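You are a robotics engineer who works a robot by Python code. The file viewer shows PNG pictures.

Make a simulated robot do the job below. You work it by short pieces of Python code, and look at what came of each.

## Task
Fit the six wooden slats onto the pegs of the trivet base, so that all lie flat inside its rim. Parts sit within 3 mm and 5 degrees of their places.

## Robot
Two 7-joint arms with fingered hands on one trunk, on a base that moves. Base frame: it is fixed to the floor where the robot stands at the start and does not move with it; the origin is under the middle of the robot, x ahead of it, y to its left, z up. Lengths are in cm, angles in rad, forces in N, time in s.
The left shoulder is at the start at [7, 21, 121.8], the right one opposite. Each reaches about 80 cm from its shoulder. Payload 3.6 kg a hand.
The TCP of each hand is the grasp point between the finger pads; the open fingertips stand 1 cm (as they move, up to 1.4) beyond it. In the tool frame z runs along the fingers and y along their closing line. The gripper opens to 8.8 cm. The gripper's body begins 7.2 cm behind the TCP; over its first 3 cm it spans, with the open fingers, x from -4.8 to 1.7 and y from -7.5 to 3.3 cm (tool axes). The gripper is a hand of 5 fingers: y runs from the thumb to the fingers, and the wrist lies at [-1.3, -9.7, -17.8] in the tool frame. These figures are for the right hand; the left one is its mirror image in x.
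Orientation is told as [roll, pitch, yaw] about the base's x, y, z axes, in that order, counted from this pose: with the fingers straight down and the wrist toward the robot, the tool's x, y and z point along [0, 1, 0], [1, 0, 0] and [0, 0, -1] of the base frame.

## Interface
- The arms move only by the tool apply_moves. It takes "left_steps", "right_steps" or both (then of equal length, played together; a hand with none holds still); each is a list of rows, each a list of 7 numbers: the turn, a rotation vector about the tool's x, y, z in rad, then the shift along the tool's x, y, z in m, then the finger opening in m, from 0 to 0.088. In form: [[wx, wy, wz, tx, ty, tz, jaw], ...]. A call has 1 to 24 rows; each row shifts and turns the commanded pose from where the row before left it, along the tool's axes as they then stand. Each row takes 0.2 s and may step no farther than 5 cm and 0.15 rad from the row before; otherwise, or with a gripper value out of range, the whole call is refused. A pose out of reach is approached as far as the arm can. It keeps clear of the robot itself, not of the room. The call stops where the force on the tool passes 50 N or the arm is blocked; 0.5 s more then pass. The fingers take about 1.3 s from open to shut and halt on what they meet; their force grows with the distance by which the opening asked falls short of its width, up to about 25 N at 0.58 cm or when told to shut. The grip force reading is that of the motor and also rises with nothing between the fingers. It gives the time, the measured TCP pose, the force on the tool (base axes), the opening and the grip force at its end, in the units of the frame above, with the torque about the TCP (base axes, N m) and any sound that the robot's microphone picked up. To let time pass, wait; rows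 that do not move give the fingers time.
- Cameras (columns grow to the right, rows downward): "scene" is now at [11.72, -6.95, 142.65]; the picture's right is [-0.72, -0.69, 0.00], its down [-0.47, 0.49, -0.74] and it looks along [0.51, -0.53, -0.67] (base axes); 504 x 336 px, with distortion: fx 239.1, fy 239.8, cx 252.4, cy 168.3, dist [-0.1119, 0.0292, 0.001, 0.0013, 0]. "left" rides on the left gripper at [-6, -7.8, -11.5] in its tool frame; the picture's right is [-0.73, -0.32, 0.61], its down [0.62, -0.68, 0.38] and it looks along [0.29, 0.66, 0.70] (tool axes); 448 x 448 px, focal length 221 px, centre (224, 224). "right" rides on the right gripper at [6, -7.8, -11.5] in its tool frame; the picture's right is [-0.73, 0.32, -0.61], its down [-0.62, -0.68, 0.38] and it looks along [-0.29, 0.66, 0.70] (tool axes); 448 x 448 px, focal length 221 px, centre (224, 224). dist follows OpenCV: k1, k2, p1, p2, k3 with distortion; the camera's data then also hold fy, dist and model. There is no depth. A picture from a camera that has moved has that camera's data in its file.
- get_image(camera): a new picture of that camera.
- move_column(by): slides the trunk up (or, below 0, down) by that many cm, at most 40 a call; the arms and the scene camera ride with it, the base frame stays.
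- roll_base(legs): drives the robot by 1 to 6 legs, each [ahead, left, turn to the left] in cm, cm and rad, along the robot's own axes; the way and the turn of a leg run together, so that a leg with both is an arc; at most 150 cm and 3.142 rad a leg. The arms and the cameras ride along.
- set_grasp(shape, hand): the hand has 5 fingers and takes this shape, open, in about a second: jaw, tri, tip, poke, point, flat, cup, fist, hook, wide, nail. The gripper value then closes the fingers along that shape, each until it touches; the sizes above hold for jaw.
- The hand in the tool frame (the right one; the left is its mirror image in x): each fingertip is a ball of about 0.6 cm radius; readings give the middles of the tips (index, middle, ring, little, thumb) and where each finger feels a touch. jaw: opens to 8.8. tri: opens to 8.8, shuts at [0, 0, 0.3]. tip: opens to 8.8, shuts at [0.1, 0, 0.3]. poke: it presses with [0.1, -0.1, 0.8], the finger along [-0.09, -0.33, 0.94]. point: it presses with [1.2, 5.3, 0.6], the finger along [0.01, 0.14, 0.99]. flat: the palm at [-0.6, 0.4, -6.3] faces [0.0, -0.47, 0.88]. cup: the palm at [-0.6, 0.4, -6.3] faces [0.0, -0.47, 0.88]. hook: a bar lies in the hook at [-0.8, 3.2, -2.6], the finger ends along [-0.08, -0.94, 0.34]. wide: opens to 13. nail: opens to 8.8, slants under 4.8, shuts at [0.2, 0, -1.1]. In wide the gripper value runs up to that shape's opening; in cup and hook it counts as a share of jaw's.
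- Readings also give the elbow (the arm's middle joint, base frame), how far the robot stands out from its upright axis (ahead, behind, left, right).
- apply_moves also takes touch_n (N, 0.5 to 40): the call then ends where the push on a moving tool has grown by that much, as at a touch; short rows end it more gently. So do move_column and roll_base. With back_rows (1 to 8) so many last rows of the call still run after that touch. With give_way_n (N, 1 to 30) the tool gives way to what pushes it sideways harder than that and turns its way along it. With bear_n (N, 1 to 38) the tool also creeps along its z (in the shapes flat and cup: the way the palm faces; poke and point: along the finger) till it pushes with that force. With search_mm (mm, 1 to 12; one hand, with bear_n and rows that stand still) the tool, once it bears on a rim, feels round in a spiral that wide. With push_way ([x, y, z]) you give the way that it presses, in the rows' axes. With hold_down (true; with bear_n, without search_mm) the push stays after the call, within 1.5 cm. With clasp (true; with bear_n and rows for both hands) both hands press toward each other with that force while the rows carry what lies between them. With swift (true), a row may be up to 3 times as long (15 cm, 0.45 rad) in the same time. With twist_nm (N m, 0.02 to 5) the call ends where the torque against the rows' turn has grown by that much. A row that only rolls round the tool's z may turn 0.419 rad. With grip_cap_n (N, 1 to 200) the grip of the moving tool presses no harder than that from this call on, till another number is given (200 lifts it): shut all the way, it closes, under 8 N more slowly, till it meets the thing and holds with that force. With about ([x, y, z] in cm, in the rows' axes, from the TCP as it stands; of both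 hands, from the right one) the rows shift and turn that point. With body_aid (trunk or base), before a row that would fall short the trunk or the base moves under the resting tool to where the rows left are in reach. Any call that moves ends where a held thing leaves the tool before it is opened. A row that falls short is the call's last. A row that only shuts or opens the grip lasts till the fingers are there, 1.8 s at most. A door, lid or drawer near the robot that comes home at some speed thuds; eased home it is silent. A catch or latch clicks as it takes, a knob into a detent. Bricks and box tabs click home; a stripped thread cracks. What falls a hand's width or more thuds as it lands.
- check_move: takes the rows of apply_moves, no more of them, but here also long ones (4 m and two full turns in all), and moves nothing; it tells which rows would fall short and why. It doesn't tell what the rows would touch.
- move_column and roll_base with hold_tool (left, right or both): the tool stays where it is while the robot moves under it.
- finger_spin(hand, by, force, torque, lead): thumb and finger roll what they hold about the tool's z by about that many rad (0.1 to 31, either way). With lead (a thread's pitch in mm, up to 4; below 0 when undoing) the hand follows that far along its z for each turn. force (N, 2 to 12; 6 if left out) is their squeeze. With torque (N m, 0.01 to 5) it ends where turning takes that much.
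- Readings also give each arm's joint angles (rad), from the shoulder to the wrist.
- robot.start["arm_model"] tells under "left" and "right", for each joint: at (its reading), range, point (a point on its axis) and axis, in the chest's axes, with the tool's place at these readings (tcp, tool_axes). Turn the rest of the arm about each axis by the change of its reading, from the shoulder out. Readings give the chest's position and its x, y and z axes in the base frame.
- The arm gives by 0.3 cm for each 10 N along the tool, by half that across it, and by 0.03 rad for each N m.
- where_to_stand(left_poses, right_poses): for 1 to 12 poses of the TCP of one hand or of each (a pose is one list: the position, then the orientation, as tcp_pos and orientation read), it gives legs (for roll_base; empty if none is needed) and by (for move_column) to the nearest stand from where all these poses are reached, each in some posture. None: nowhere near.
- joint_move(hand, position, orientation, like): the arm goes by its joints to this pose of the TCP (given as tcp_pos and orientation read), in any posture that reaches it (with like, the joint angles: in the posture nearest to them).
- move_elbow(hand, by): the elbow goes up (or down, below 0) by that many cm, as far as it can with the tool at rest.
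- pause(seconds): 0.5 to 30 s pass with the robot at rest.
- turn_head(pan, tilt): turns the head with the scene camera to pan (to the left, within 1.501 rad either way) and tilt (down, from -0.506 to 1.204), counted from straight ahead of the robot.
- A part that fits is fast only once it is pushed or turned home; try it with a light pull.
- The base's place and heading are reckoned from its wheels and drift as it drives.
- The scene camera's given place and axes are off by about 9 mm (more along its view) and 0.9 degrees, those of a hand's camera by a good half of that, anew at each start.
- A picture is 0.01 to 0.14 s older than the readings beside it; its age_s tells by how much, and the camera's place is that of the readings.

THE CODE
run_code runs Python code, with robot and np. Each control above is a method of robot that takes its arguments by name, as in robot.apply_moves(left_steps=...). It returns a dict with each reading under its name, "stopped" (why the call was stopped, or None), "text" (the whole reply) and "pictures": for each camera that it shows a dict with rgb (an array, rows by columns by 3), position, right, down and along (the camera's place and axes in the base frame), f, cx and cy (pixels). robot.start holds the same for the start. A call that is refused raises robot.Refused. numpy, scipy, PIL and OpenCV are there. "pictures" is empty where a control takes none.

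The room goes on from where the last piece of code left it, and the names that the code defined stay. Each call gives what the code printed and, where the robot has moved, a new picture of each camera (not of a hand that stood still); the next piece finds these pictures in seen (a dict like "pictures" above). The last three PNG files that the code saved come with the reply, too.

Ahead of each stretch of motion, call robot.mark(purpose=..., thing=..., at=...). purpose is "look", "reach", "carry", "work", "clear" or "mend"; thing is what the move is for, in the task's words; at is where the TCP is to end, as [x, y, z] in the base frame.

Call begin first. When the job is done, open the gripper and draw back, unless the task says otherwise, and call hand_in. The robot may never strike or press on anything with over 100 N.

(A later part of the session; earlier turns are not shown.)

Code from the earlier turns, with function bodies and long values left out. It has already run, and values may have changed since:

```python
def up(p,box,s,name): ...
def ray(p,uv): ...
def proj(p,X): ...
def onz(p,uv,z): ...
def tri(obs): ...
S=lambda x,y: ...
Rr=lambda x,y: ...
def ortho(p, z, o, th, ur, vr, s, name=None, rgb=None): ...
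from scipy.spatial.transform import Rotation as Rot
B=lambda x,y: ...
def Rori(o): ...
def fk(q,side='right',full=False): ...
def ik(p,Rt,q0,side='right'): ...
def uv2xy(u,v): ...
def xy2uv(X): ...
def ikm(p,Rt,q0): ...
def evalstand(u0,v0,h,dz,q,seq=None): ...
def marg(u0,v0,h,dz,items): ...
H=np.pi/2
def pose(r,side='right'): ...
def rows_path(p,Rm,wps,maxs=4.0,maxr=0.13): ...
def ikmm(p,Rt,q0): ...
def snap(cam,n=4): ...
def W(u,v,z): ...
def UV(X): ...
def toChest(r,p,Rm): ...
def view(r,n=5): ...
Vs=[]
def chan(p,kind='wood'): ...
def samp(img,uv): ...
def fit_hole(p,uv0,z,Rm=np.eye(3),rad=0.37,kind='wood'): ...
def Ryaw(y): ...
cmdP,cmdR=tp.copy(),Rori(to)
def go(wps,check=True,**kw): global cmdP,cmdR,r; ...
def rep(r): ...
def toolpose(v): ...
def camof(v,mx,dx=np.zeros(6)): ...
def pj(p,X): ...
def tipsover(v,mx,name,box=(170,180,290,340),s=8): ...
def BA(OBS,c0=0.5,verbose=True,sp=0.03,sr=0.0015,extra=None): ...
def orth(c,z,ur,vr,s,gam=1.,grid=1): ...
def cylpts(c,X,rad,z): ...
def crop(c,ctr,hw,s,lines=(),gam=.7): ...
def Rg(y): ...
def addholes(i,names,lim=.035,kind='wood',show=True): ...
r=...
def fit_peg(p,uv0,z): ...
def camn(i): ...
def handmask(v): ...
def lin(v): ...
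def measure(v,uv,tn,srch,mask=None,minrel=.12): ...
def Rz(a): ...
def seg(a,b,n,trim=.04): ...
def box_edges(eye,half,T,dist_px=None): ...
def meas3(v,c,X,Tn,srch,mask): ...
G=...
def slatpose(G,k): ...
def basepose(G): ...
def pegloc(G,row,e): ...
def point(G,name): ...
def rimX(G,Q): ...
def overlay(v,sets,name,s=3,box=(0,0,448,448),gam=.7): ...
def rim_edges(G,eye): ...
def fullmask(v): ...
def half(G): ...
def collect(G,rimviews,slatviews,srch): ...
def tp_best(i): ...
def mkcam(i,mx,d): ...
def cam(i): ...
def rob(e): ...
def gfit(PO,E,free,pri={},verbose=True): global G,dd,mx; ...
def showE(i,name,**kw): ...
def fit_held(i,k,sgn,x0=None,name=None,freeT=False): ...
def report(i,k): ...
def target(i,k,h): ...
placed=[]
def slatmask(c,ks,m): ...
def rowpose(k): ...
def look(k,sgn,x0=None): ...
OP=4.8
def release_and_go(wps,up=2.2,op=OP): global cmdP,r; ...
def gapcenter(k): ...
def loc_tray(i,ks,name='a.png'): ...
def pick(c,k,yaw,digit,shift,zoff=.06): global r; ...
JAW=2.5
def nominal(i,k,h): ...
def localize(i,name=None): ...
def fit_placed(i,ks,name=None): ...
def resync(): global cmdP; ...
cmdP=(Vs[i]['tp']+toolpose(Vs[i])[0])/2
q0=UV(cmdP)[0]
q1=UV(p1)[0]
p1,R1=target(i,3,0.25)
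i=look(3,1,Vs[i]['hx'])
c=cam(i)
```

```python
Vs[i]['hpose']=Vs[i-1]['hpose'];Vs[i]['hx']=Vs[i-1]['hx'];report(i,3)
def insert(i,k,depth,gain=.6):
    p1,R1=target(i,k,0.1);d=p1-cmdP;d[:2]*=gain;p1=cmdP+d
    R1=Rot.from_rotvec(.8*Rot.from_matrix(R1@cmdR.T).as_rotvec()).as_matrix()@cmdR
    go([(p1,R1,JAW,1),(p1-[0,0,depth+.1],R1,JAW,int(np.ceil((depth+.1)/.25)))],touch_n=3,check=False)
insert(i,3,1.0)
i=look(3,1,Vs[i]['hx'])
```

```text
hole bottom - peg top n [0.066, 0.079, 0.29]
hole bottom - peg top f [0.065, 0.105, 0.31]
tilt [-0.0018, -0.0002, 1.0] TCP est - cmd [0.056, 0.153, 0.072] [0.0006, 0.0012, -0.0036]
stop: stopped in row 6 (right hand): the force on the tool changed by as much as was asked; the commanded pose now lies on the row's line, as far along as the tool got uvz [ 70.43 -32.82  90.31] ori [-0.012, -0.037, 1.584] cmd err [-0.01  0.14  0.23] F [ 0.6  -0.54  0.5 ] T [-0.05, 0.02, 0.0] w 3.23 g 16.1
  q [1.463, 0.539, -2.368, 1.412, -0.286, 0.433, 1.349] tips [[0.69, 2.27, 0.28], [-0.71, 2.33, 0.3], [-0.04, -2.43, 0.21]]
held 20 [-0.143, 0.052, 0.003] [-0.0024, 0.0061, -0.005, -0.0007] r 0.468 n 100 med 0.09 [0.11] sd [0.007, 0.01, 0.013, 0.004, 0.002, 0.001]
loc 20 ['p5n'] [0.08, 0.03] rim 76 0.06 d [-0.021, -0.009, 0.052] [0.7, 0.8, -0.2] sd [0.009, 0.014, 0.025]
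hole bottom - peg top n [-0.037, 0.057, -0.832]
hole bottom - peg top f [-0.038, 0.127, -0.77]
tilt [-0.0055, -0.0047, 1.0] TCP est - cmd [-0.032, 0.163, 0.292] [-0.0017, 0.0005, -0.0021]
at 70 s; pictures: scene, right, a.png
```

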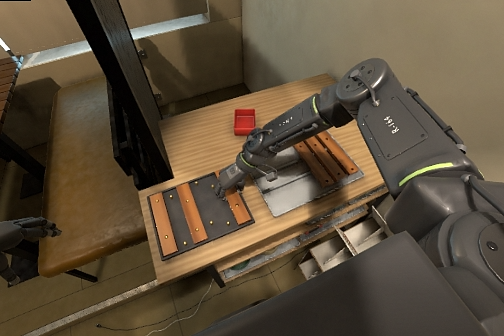

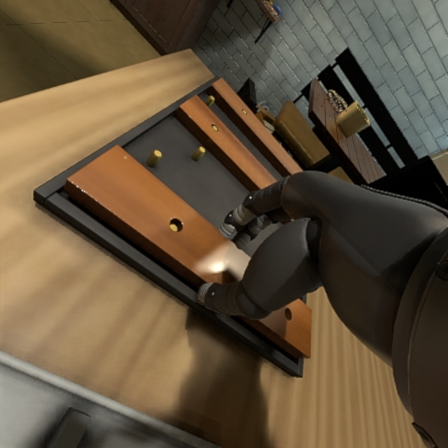

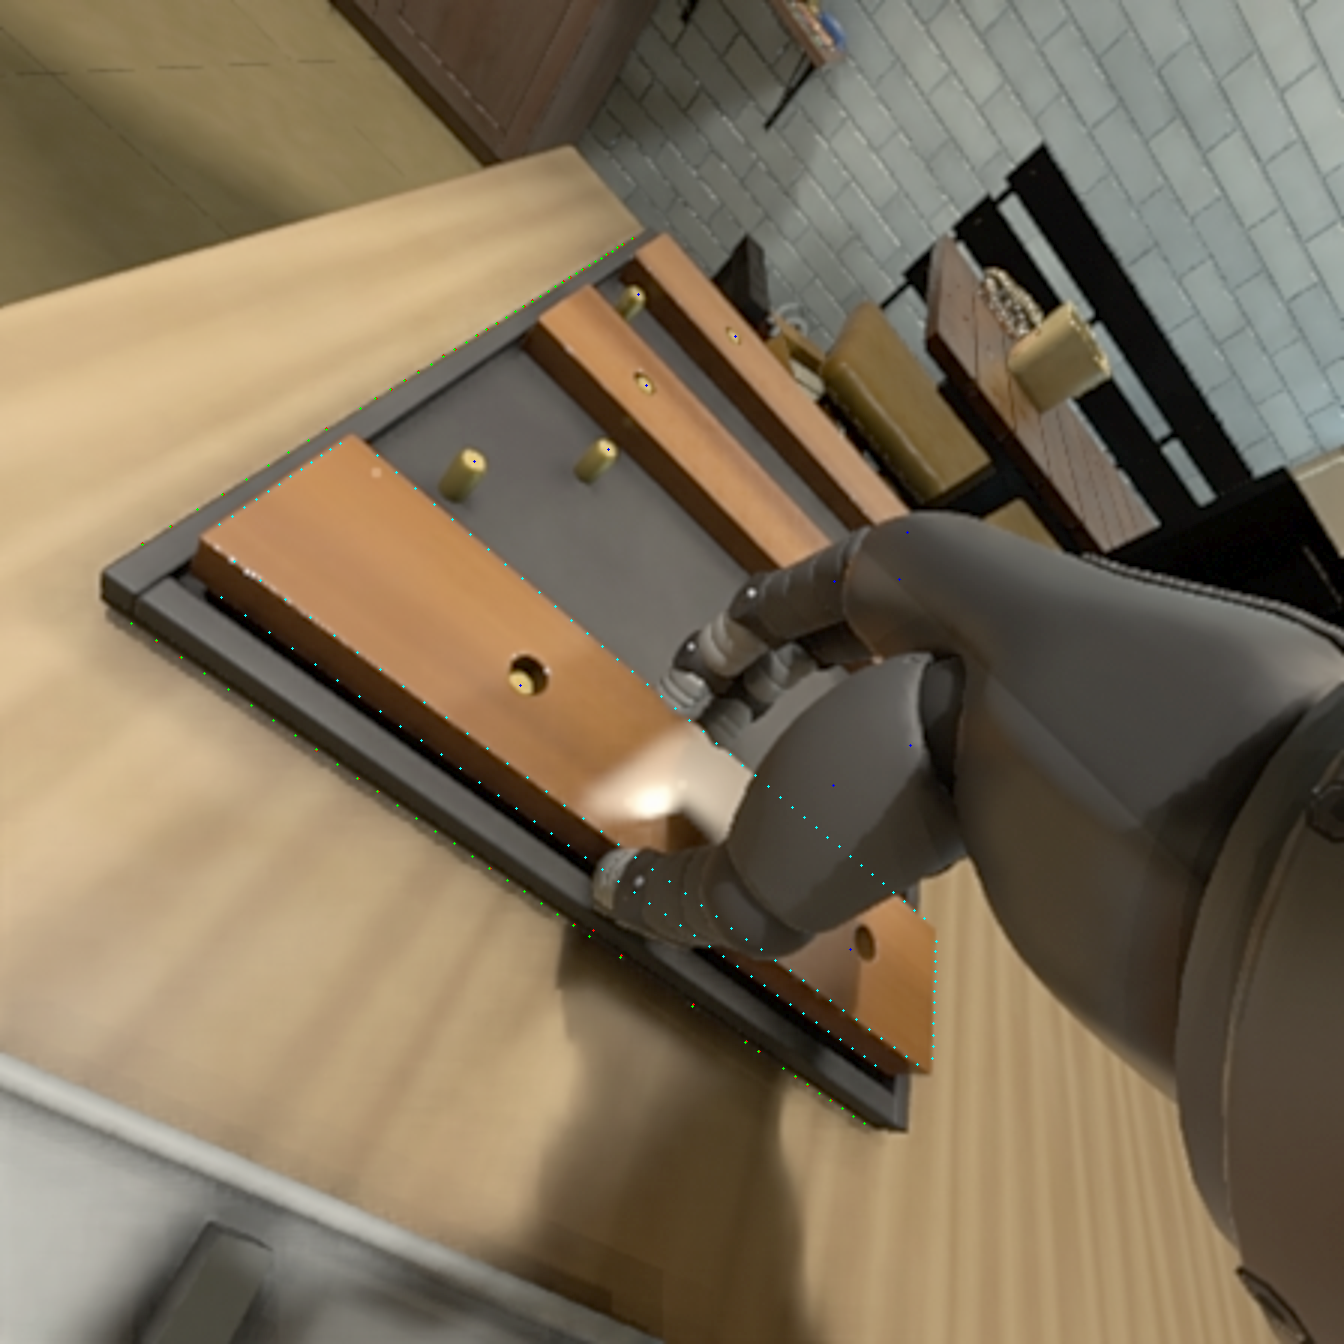

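```python
placed.append(3);resync()
Roff=Rot.from_rotvec([-0.015,0,0]).as_matrix()
robot.mark(purpose='clear',thing='third wooden slat',at=[float(a) for a in cmdP+[0,0,3.5]])
q0=UV(cmdP)[0]
go([(cmdP+[0,0,.05],cmdR,OP,1),(cmdP+[0,0,1.8],cmdR,OP,1),(W(q0[0],q0[1]-1.5,q0[2]+4),cmdR,OP,1)],check=False)
Vs.append(view(r));j=len(Vs)-1;localize(j);fit_placed(j,[3,1],'b.png');resync()
hv=gapcenter(5)-3.1
robot.mark(purpose='reach',thing='sixth wooden slat',at=[float(a) for a in W(G['u6'],hv,90.8)])
if go([(W(70.8,-53,97),Rg(0),OP,11),(W(G['u6'],hv+1.5,95),Rg(-H+.15),OP,10),(W(G['u6']+.2,hv,92.8),Rg(-H+G['y6']),OP,2)]):
    Vs.append(view(r));c=loc_tray(len(Vs)-1,[6,5]);print(gapcenter(5),G['v5']-G['v6']-4)
```

```text
stop: None uvz [ 70.51 -34.48  94.34] ori [-0.012, -0.039, 1.584] cmd err [ 0.1  -0.18 -0.03] F [-0.67 -0.85  0.3 ] T [0.01, -0.01, 0.05] w 4.86 g 0.0
  q [1.552, 0.642, -2.337, 1.524, -0.452, 0.473, 1.504] tips [[0.74, 2.93, 0.29], [-0.77, 3.03, 0.25], [0.01, -3.2, 0.24]]
loc 21 ['p5n', 'p6n'] [0.01, 0.06, 0.01, 0.01] rim 77 0.05 d [-0.053, 0.067, 0.054] [0.5, 0.3, 0.4] sd [0.011, 0.015, 0.025]
slat 3 row 6 off [-0.04, -0.02, 0.04] deg [-0.8, -0.5, -0.1] n 98 med 0.10
slat 1 row 3 off [-0.03, -0.0, 0.04] deg [-0.1, 0.0, 0.0] n 80 med 0.04
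NOT MOVED right hand would fall short: row 12, 13, 14, 15, 16, 17, 18, 19, 20, 21, 22, 23 (row 12: joint 5, 7 at its end (1 is at the shoulder); short by 0.9 cm and 0.087 rad; another posture of the arm reaches the last pose; with body_aid the robot looks for a place from which the rows are in reach)
right fingertips at the last pose, as now bent (base frame): [[45.4, -94.5, 92.6], [44.1, -94.0, 92.6], [43.8, -90.1, 97.5], [43.0, -89.8, 98.1], [46.5, -88.4, 92.5]]
at 72 s; pictures: scene, right, b.png
```

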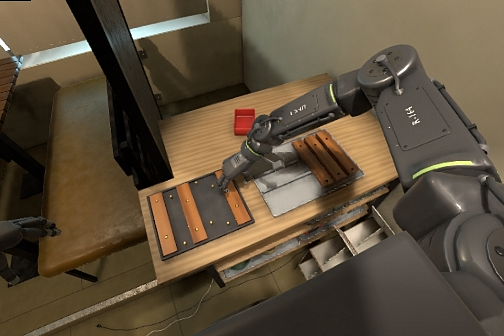

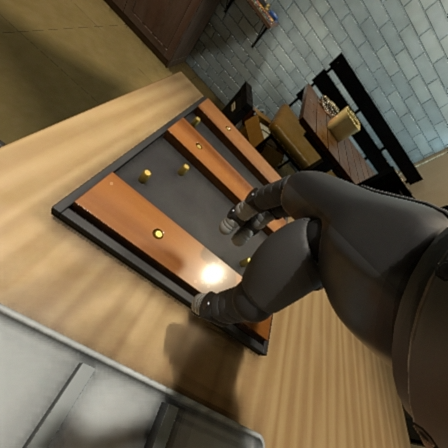

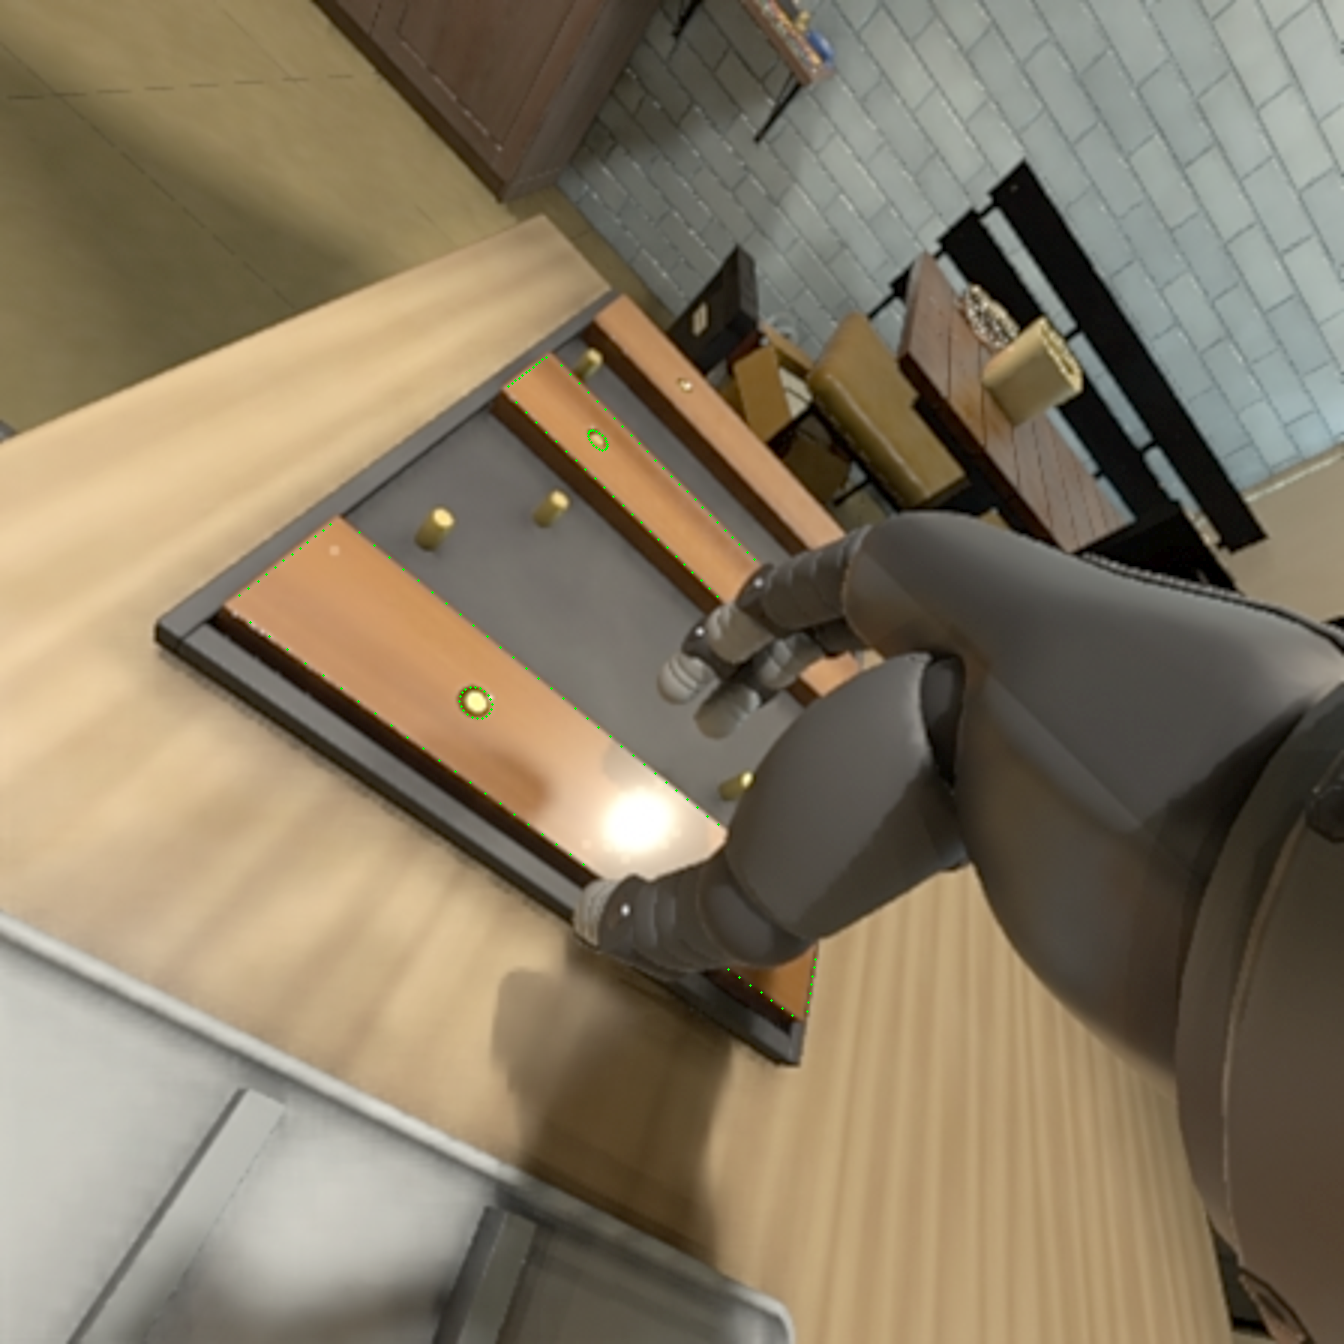

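```python
def chk(wps,p=None,Rm=None):
    return robot.check_move(right_steps=rows_path(cmdP if p is None else p,cmdR if Rm is None else Rm,wps))['text'].split('\n')[0][:260]
for vm,zm in((-48,97),(-45,97),(-45,99),(-42,98),(-40,97)):
    wps=[(W(70.8,vm,zm),Rg(0),OP,11),(W(G['u6'],hv+1.5,95),Rg(-H+.15),OP,10),(W(G['u6']+.2,hv,92.8),Rg(-H+G['y6']),OP,2)]
    print(vm,zm,chk(wps))
```

```text
-48 97 every row is in reach
-45 97 every row is in reach
-45 99 every row is in reach
-42 98 every row is in reach
-40 97 every row is in reach
at 72 s; pictures: scene
```

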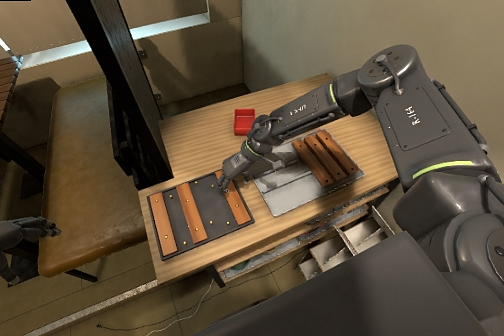

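```python
if go([(W(70.8,-44,97),Rg(0),OP,11),(W(G['u6'],hv+1.5,95),Rg(-H+.15),OP,10),(W(G['u6']+.2,hv,92.8),Rg(-H+G['y6']),OP,2)]):
    Vs.append(view(r));c=loc_tray(len(Vs)-1,[6,5]);print(gapcenter(5),G['v5']-G['v6']-4)
```

```text
stop: None uvz [ 71.88 -72.84  92.72] ori [0.0, -0.02, -1.555] cmd err [ 0.25  0.06 -0.08] F [-0.57  0.13 -0.1 ] T [-0.01, 0.0, 0.02] w 4.86 g 0.1
  q [1.281, 1.014, -1.974, 1.292, 0.909, -1.21, 2.203] tips [[0.74, 2.93, 0.29], [-0.77, 3.03, 0.25], [0.01, -3.2, 0.24]]
d [-0.12 -0.02 -0.06] [-0.5 -0.4  0.6] {6: [0.016, 0.015, -0.0], 5: [0.015, 0.004, -0.001]} [(125, 0.2), (95, 0.1)]
TCP [ 71.71 -72.9   92.71] est-cmd [ 0.08  0.01 -0.09] [-0.0035, 0.0012, -0.0032] tips [[72.5, -75.82, 92.48], [70.99, -75.94, 92.52], [71.67, -69.7, 92.41]]
-69.79451636405906 1.4027118864809438
at 78 s; pictures: scene, right, a.png
```

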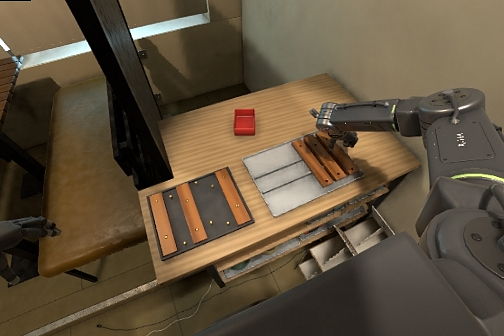

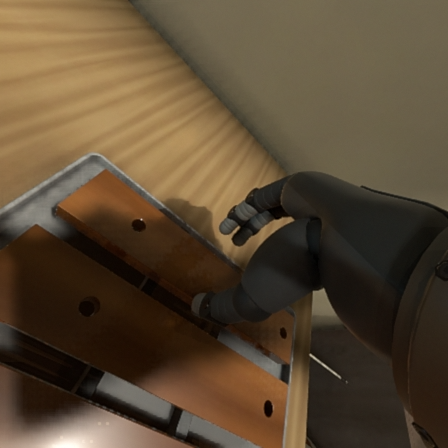

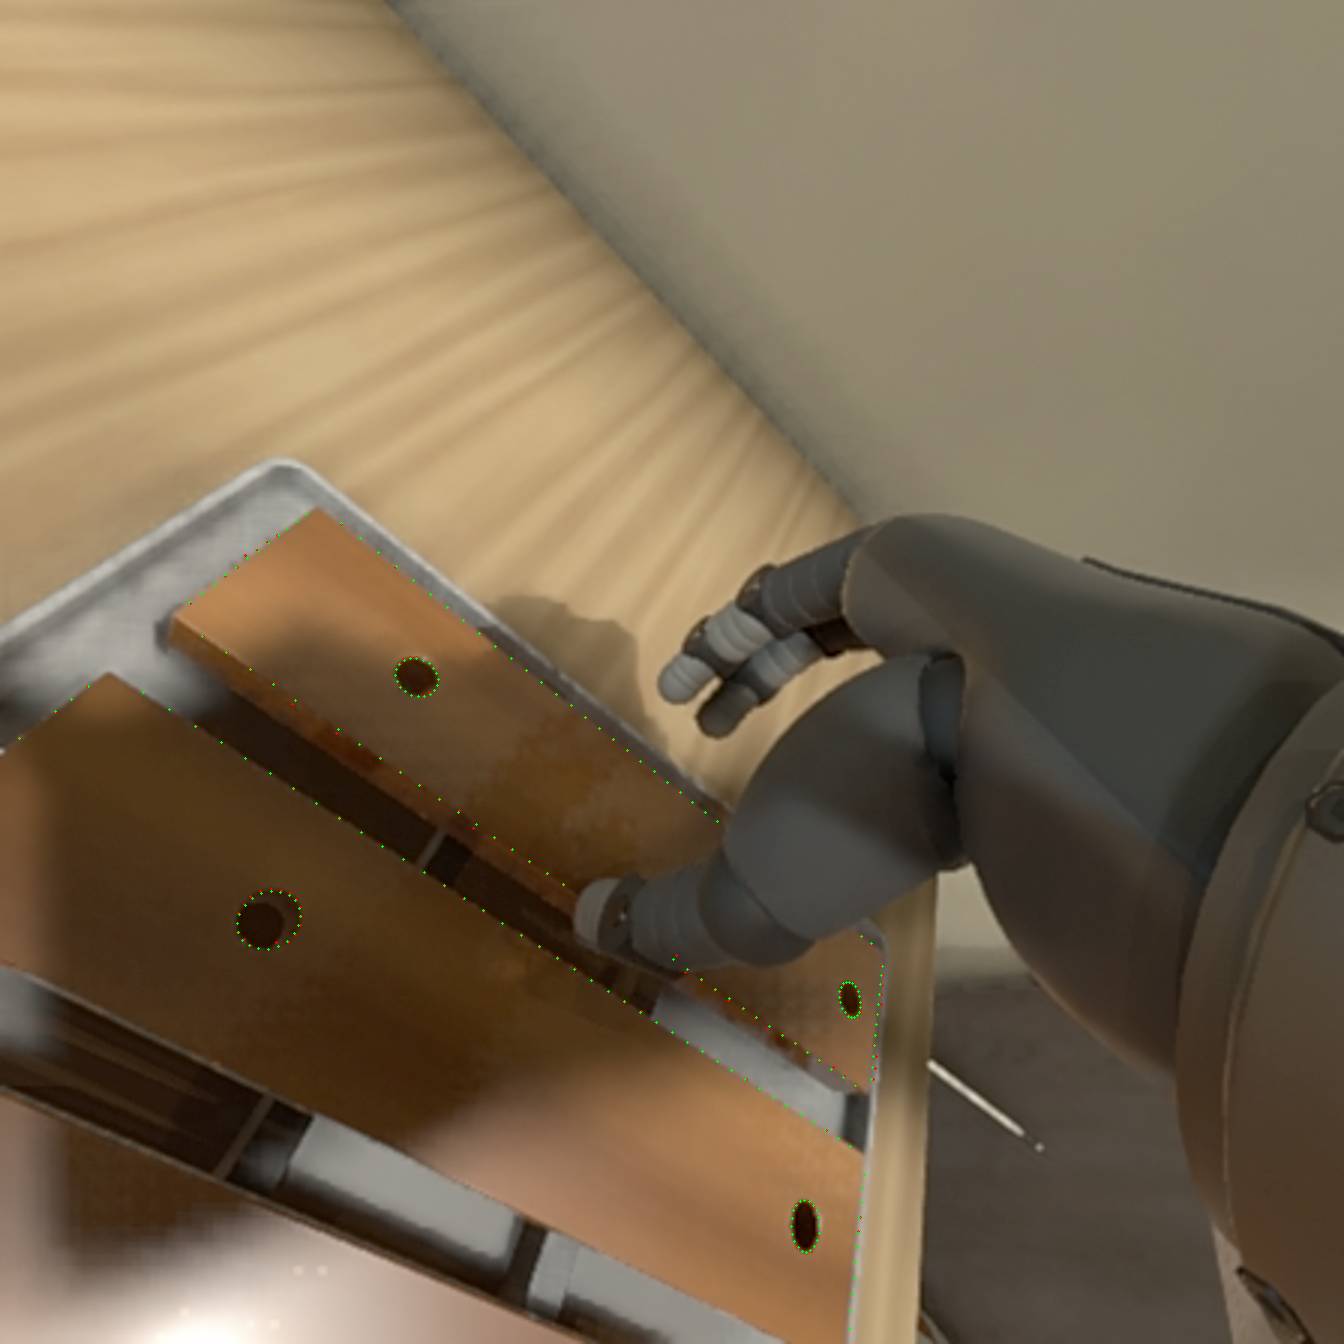

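```python
print('tray rim',UV(onz(c,[(480/3,622/3),(600/3,712/3)],89.65)))
def pick(c,k,yaw,digit,gapv,shift,zoff=.1,h0=.3):
    global r
    tips=c['tips'][[0,1,4]];Rt=Rg(yaw+G[f'y{k}']);R1=Rt@c['RT'].T@cmdR;off=cmdP-c['T']
    rel=UV(tips@Rt.T)
    if digit is None: v0=G[f'v{k}']
    else: v0=gapv-(rel[2,1] if digit=='thumb' else rel[:2,1].mean())
    u=G[f'u{k}'];low=(rel[2,2] if digit=='thumb' else rel[:2,2].min())
    a=W(u,v0,G['zt']+h0-low)+off;b=W(u,v0+shift,G['zt']+zoff)+off
    wps=[(a+[0,0,.5],R1,OP,1),(a,R1,OP,1),(b,R1,OP,2)] if digit else [(a+[0,0,.4],R1,OP,1),(b,R1,OP,2)]
    go(wps,touch_n=5,check=False)
    if r['stopped'] is not None: return False
    r=robot.apply_moves(right_steps=[[0,0,0,0,0,0,JAW/100]]*2,grip_cap_n=16);rep(r);print(r.get('right_touch'))
    return True
if pick(c,6,-H,'thumb',gapcenter(5),-.3,zoff=.1):
    v=view(r);v['held']=1;Vs.append(v);i=len(Vs)-1;fit_held(i,6,1,name='a.png')
```

```text
tray rim [[ 77.1  -75.45  89.65]
 [ 72.99 -75.7   89.65]]
stop: None uvz [ 71.31 -73.13  90.89] ori [-0.001, -0.017, -1.554] cmd err [-0.06  0.16 -0.  ] F [-0.23 -0.6  -0.2 ] T [0.0, 0.01, 0.02] w 4.85 g 0.1
  q [1.236, 0.993, -1.972, 1.25, 0.901, -1.169, 2.217] tips [[0.74, 2.93, 0.29], [-0.77, 3.03, 0.25], [0.01, -3.2, 0.24]]
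stop: None uvz [ 71.3  -73.17  90.86] ori [-0.001, -0.017, -1.554] cmd err [-0.07  0.13 -0.03] F [ 1.01 -0.51  0.  ] T [0.0, 0.0, 0.04] w 3.3 g 16.1
  q [1.234, 0.993, -1.972, 1.25, 0.901, -1.169, 2.217] tips [[0.64, 2.24, 0.35], [-0.85, 2.29, 0.25], [0.06, -2.36, 0.32]]
[[0.67, 1.99, 0.32], [-0.84, 1.96, 0.26], None, None, [0.04, -1.99, 0.34]]
held 23 [0.217, -0.028, 0.136] [0.0096, -0.0006, -0.0102, -0.0006] r 0.464 n 94 med 0.12 [0.11, 0.14] sd [0.008, 0.009, 0.013, 0.005, 0.002, 0.001]
at 81 s; pictures: scene, right, a.png
```

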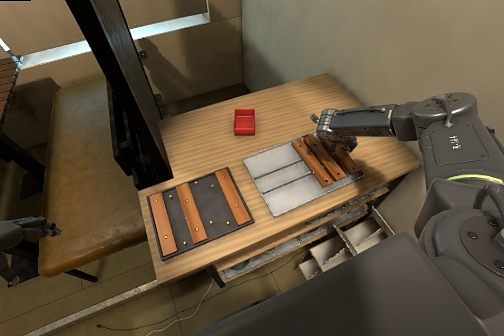

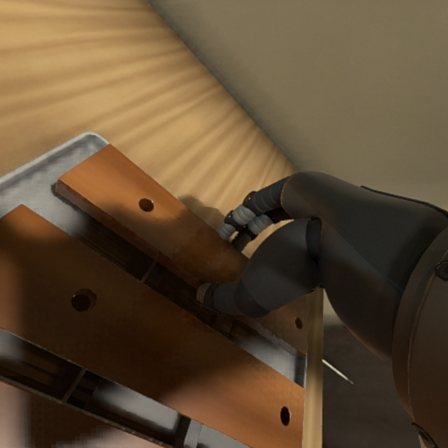

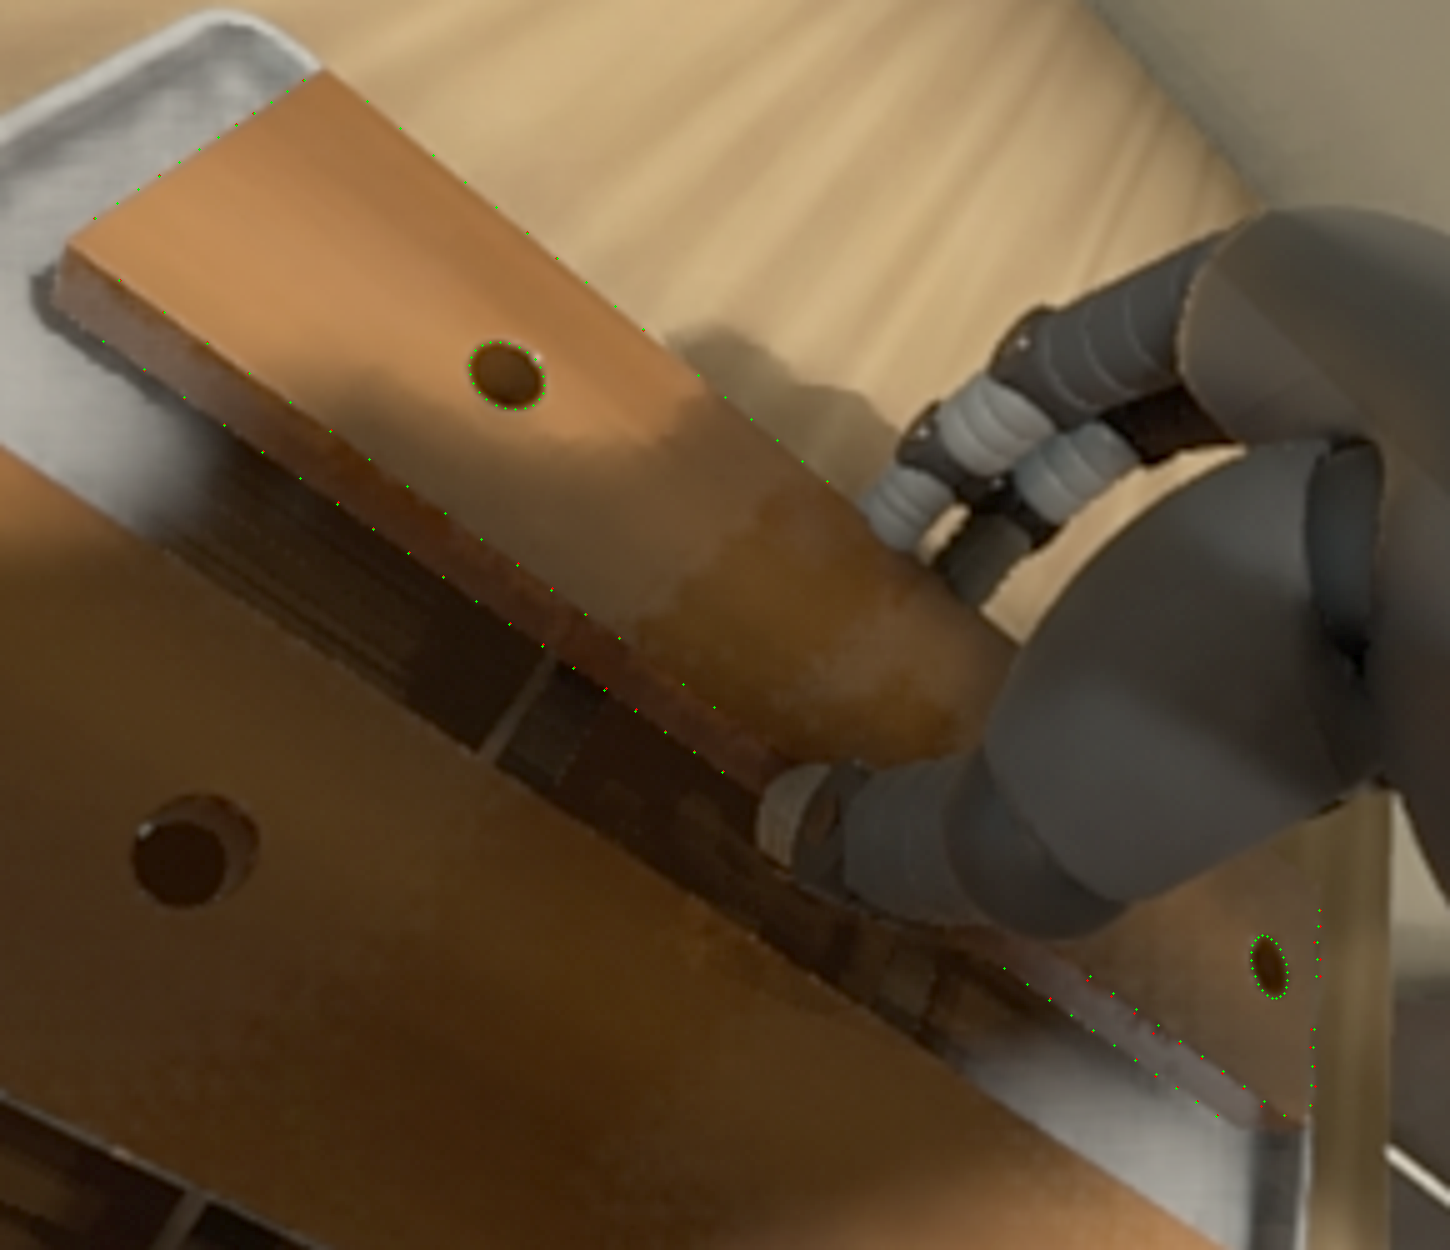

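```python
HELD=np.array([(160,548),(335,422),(960,905),(962,1090),(880,1090),(157,598)])/3
cmdP=(Vs[i]['tp']+toolpose(Vs[i])[0])/2
p1,R1=nominal(i,6,1.4);print(UV(p1))
robot.mark(purpose='carry',thing='sixth wooden slat',at=[float(a) for a in p1-[0,0,1.9]])
if go([(cmdP+[0,0,2.4],cmdR,JAW,2),(W(70.7,-44,96),Rg(0.01),JAW,11),(p1,R1,JAW,11)]):
    i=look(6,1,Vs[i]['hx'])
```

```text
[[ 70.71 -23.99  92.72]]
stop: None uvz [ 70.89 -23.95  92.91] ori [0.004, -0.028, 1.573] cmd err [0.18 0.05 0.19] F [ 0.18 -1.2   0.  ] T [0.01, 0.01, 0.01] w 3.3 g 15.7
  q [1.627, 0.223, -2.576, 1.436, 0.264, 0.333, 1.157] tips [[0.64, 2.24, 0.35], [-0.85, 2.29, 0.25], [0.1, -2.4, 0.21]]
held 24 [0.264, -0.003, 0.165] [0.0059, 0.0018, 0.0059, -0.0005] r 0.463 n 87 med 0.10 [0.08, 0.08] sd [0.008, 0.009, 0.013, 0.005, 0.002, 0.001]
loc 24 ['p5n', 'p5f', 'p6n'] [-0.05, 0.05, -0.08, 0.08, -0.0, -0.11] rim 30 0.07 d [-0.153, -0.065, -0.04] [0.3, -0.2, -0.6] sd [0.006, 0.007, 0.013]
hole bottom - peg top n [-0.032, 0.089, 1.457]
hole bottom - peg top f [-0.032, -0.144, 1.372]
tilt [0.0057, -0.005, 1.0] TCP est - cmd [0.023, -0.038, 0.05] [0.0021, 0.0025, 0.0003]
at 86 s; pictures: scene, right, a.png
```

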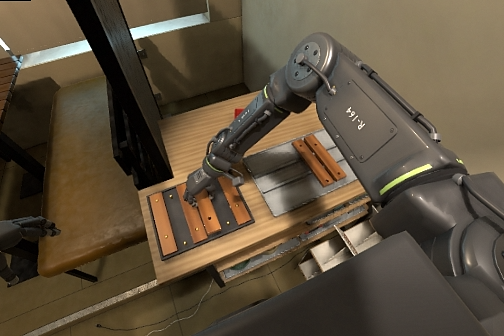

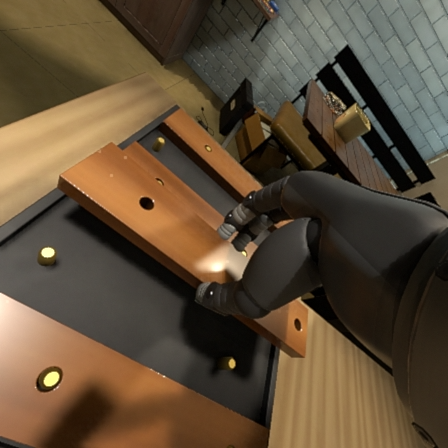

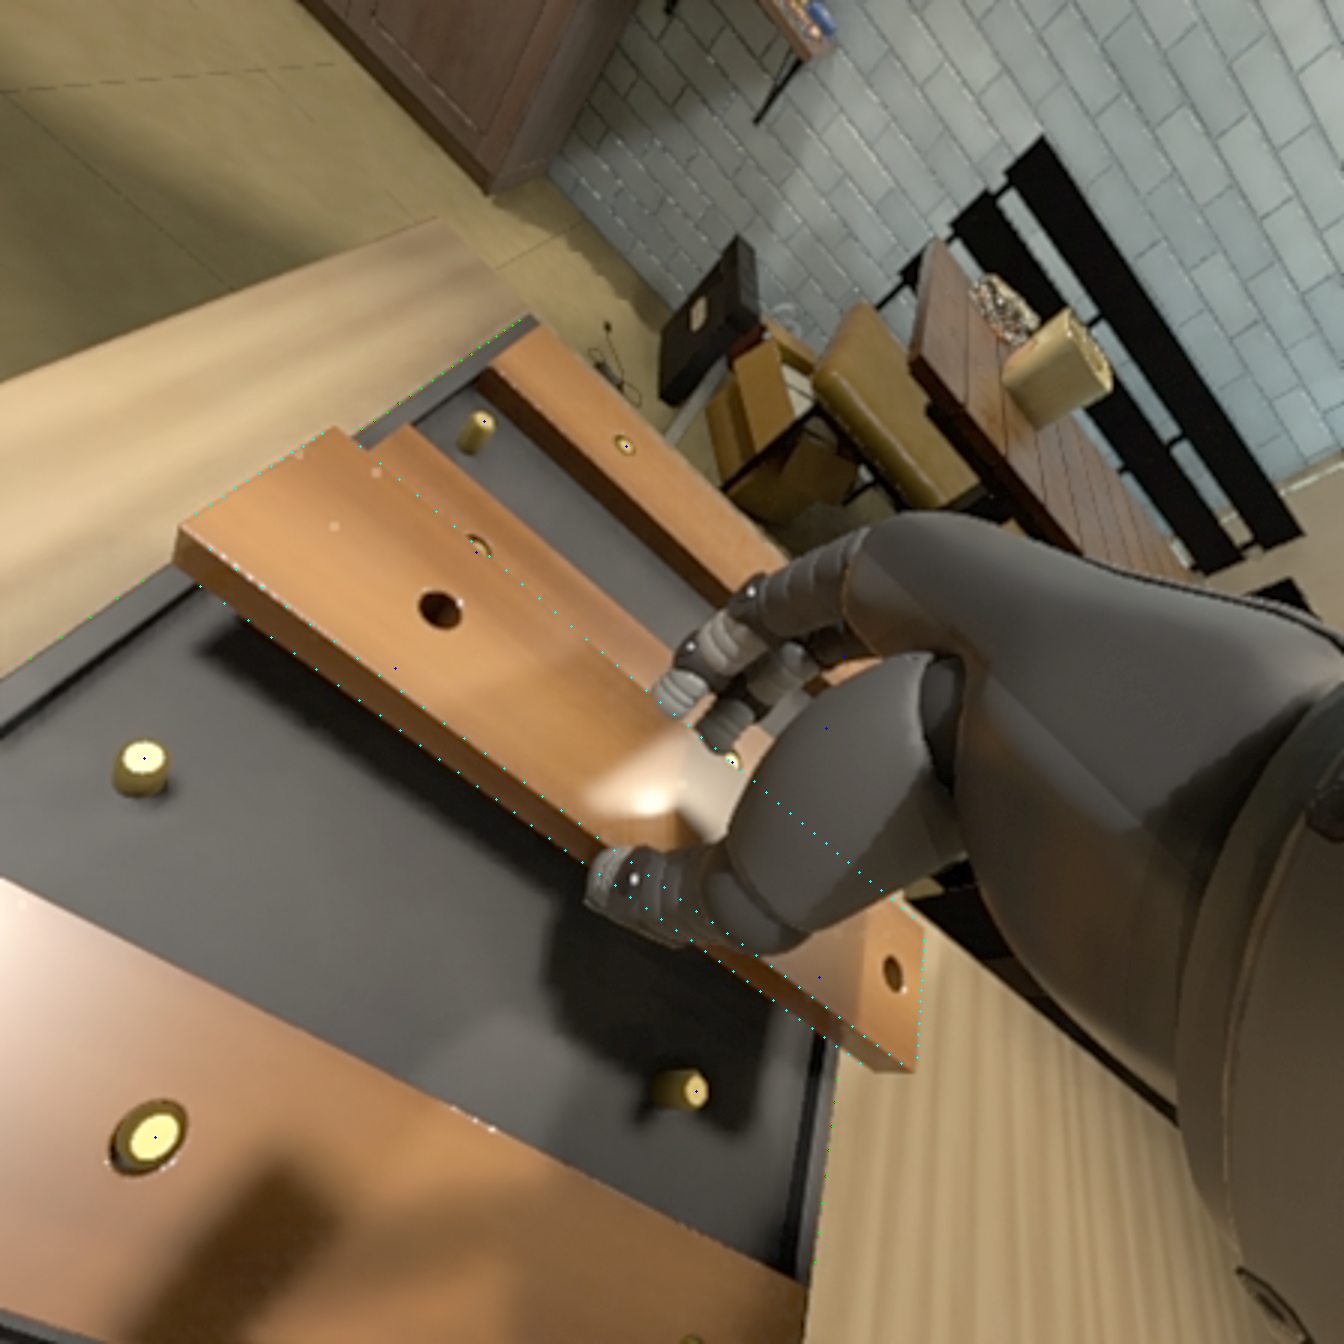

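```python
p1,R1=target(i,6,0.22)
go([(p1,R1,JAW,2)],touch_n=3,check=False)
i=look(6,1,Vs[i]['hx'])
```

```text
stop: None uvz [ 70.86 -24.05  91.57] ori [-0.004, -0.019, 1.59] cmd err [ 0.13 -0.07  0.05] F [ 0.66 -0.1  -0.6 ] T [0.01, 0.01, -0.01] w 3.21 g 16.0
  q [1.587, 0.227, -2.555, 1.398, 0.188, 0.339, 1.192] tips [[0.64, 2.24, 0.35], [-0.85, 2.29, 0.25], [0.01, -2.36, 0.3]]
held 25 [0.226, -0.028, 0.185] [-0.002, 0.0024, -0.0069, -0.0003] r 0.469 n 97 med 0.09 [0.05, 0.08] sd [0.007, 0.009, 0.014, 0.005, 0.002, 0.001]
loc 25 ['p3n', 'p5n', 'p5f', 'p6n'] [0.07, 0.15, -0.03, -0.0, 0.05, 0.29, -0.01, -0.11] rim 35 0.04 d [-0.008, -0.02, 0.041] [-0.0, -0.2, -1.4] sd [0.005, 0.006, 0.009]
hole bottom - peg top n [0.124, -0.128, 0.24]
hole bottom - peg top f [0.121, 0.055, 0.252]
tilt [-0.0007, -0.0057, 1.0] TCP est - cmd [0.107, -0.075, 0.096] [-0.0003, 0.0021, -0.0001]
at 88 s; pictures: scene, right, a.png
```

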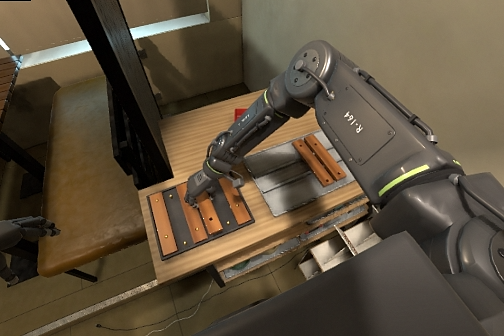

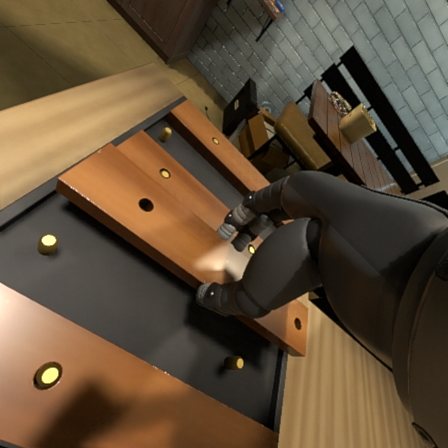

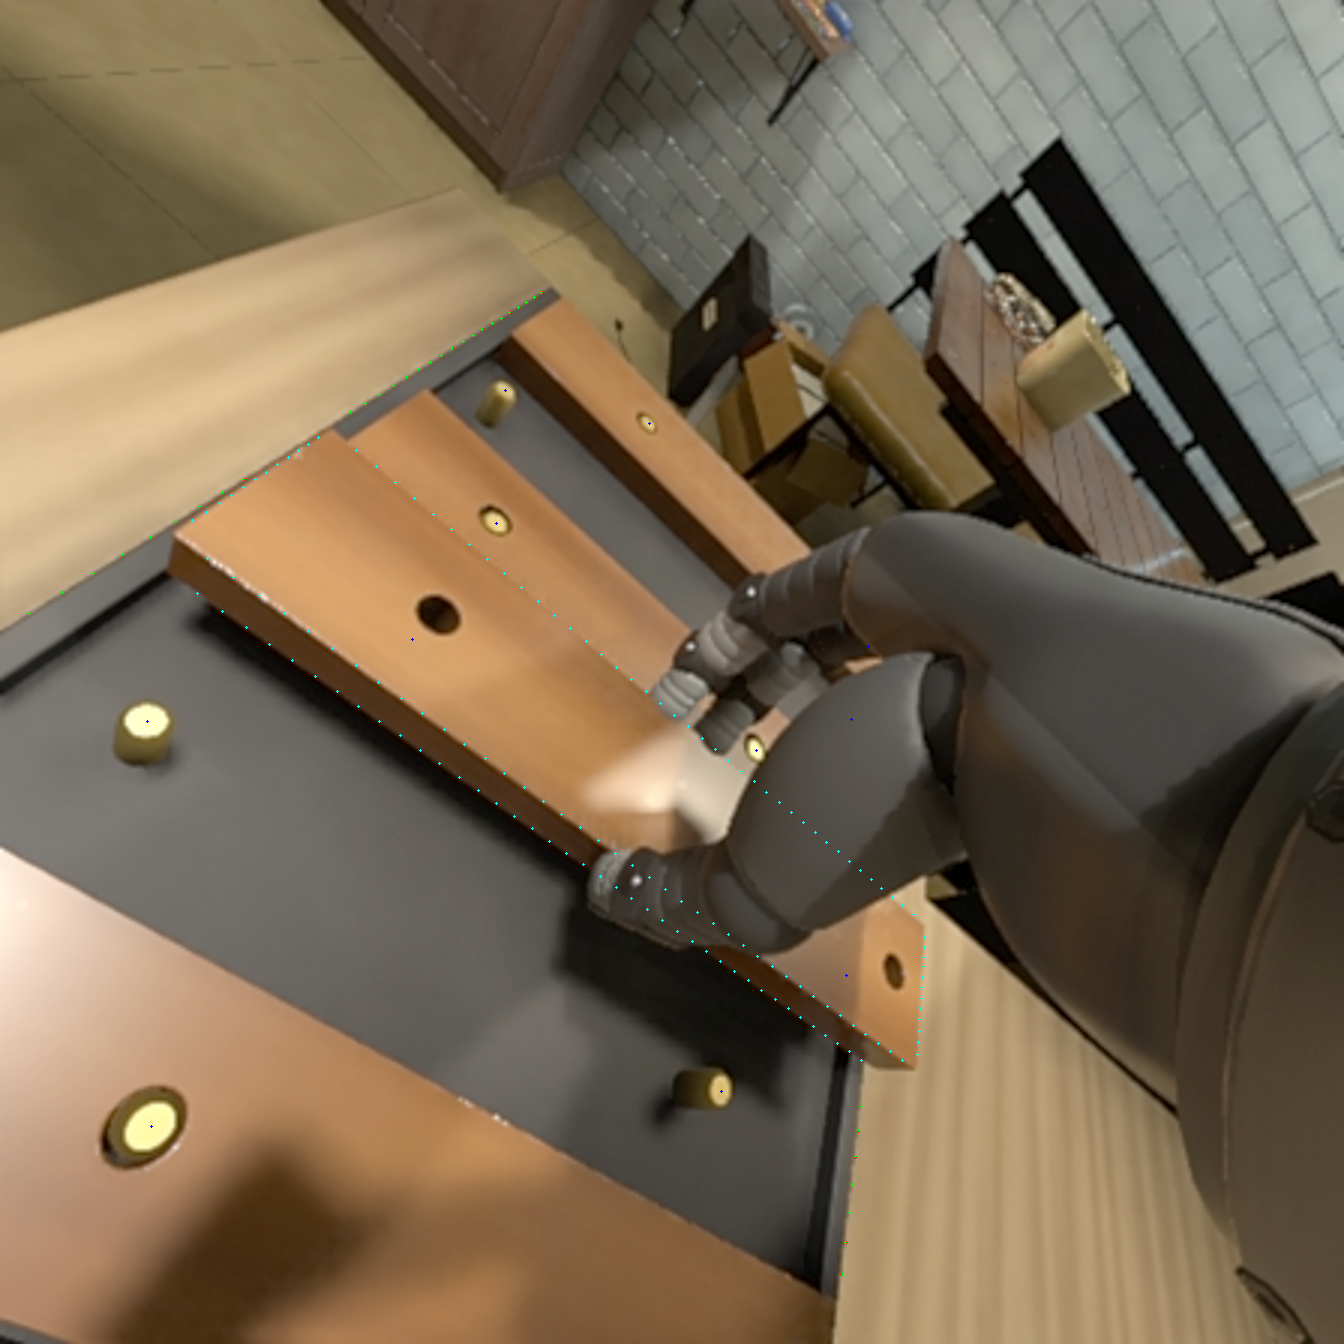

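```python
insert(i,6,.55)
i=look(6,1,Vs[i]['hx'])
```

```text
stop: None uvz [ 70.8  -23.9   90.75] ori [-0.003, -0.017, 1.579] cmd err [0.14 0.04 0.03] F [ 0.13  0.57 -0.2 ] T [-0.01, -0.01, -0.01] w 3.21 g 15.8
  q [1.566, 0.223, -2.552, 1.382, 0.19, 0.333, 1.189] tips [[0.64, 2.24, 0.35], [-0.85, 2.29, 0.25], [0.01, -2.36, 0.3]]
held 26 [0.228, -0.02, 0.191] [-0.0063, -0.0029, -0.003, -0.0004] r 0.466 n 90 med 0.08 [0.08, 0.1] sd [0.008, 0.008, 0.012, 0.005, 0.002, 0.001]
loc 26 ['p3n', 'p5n', 'p5f', 'p6n'] [0.07, 0.15, -0.05, 0.06, 0.02, 0.09, 0.05, -0.07] rim 40 0.12 d [-0.042, -0.037, 0.046] [0.7, 0.4, 0.9] sd [0.004, 0.005, 0.009]
hole bottom - peg top n [0.034, -0.008, -0.536]
hole bottom - peg top f [0.033, 0.004, -0.466]
tilt [-0.0047, -0.0091, 0.9999] TCP est - cmd [0.088, -0.073, 0.144] [0.0033, 0.0017, 0.0022]
at 89 s; pictures: scene, right, a.png
```

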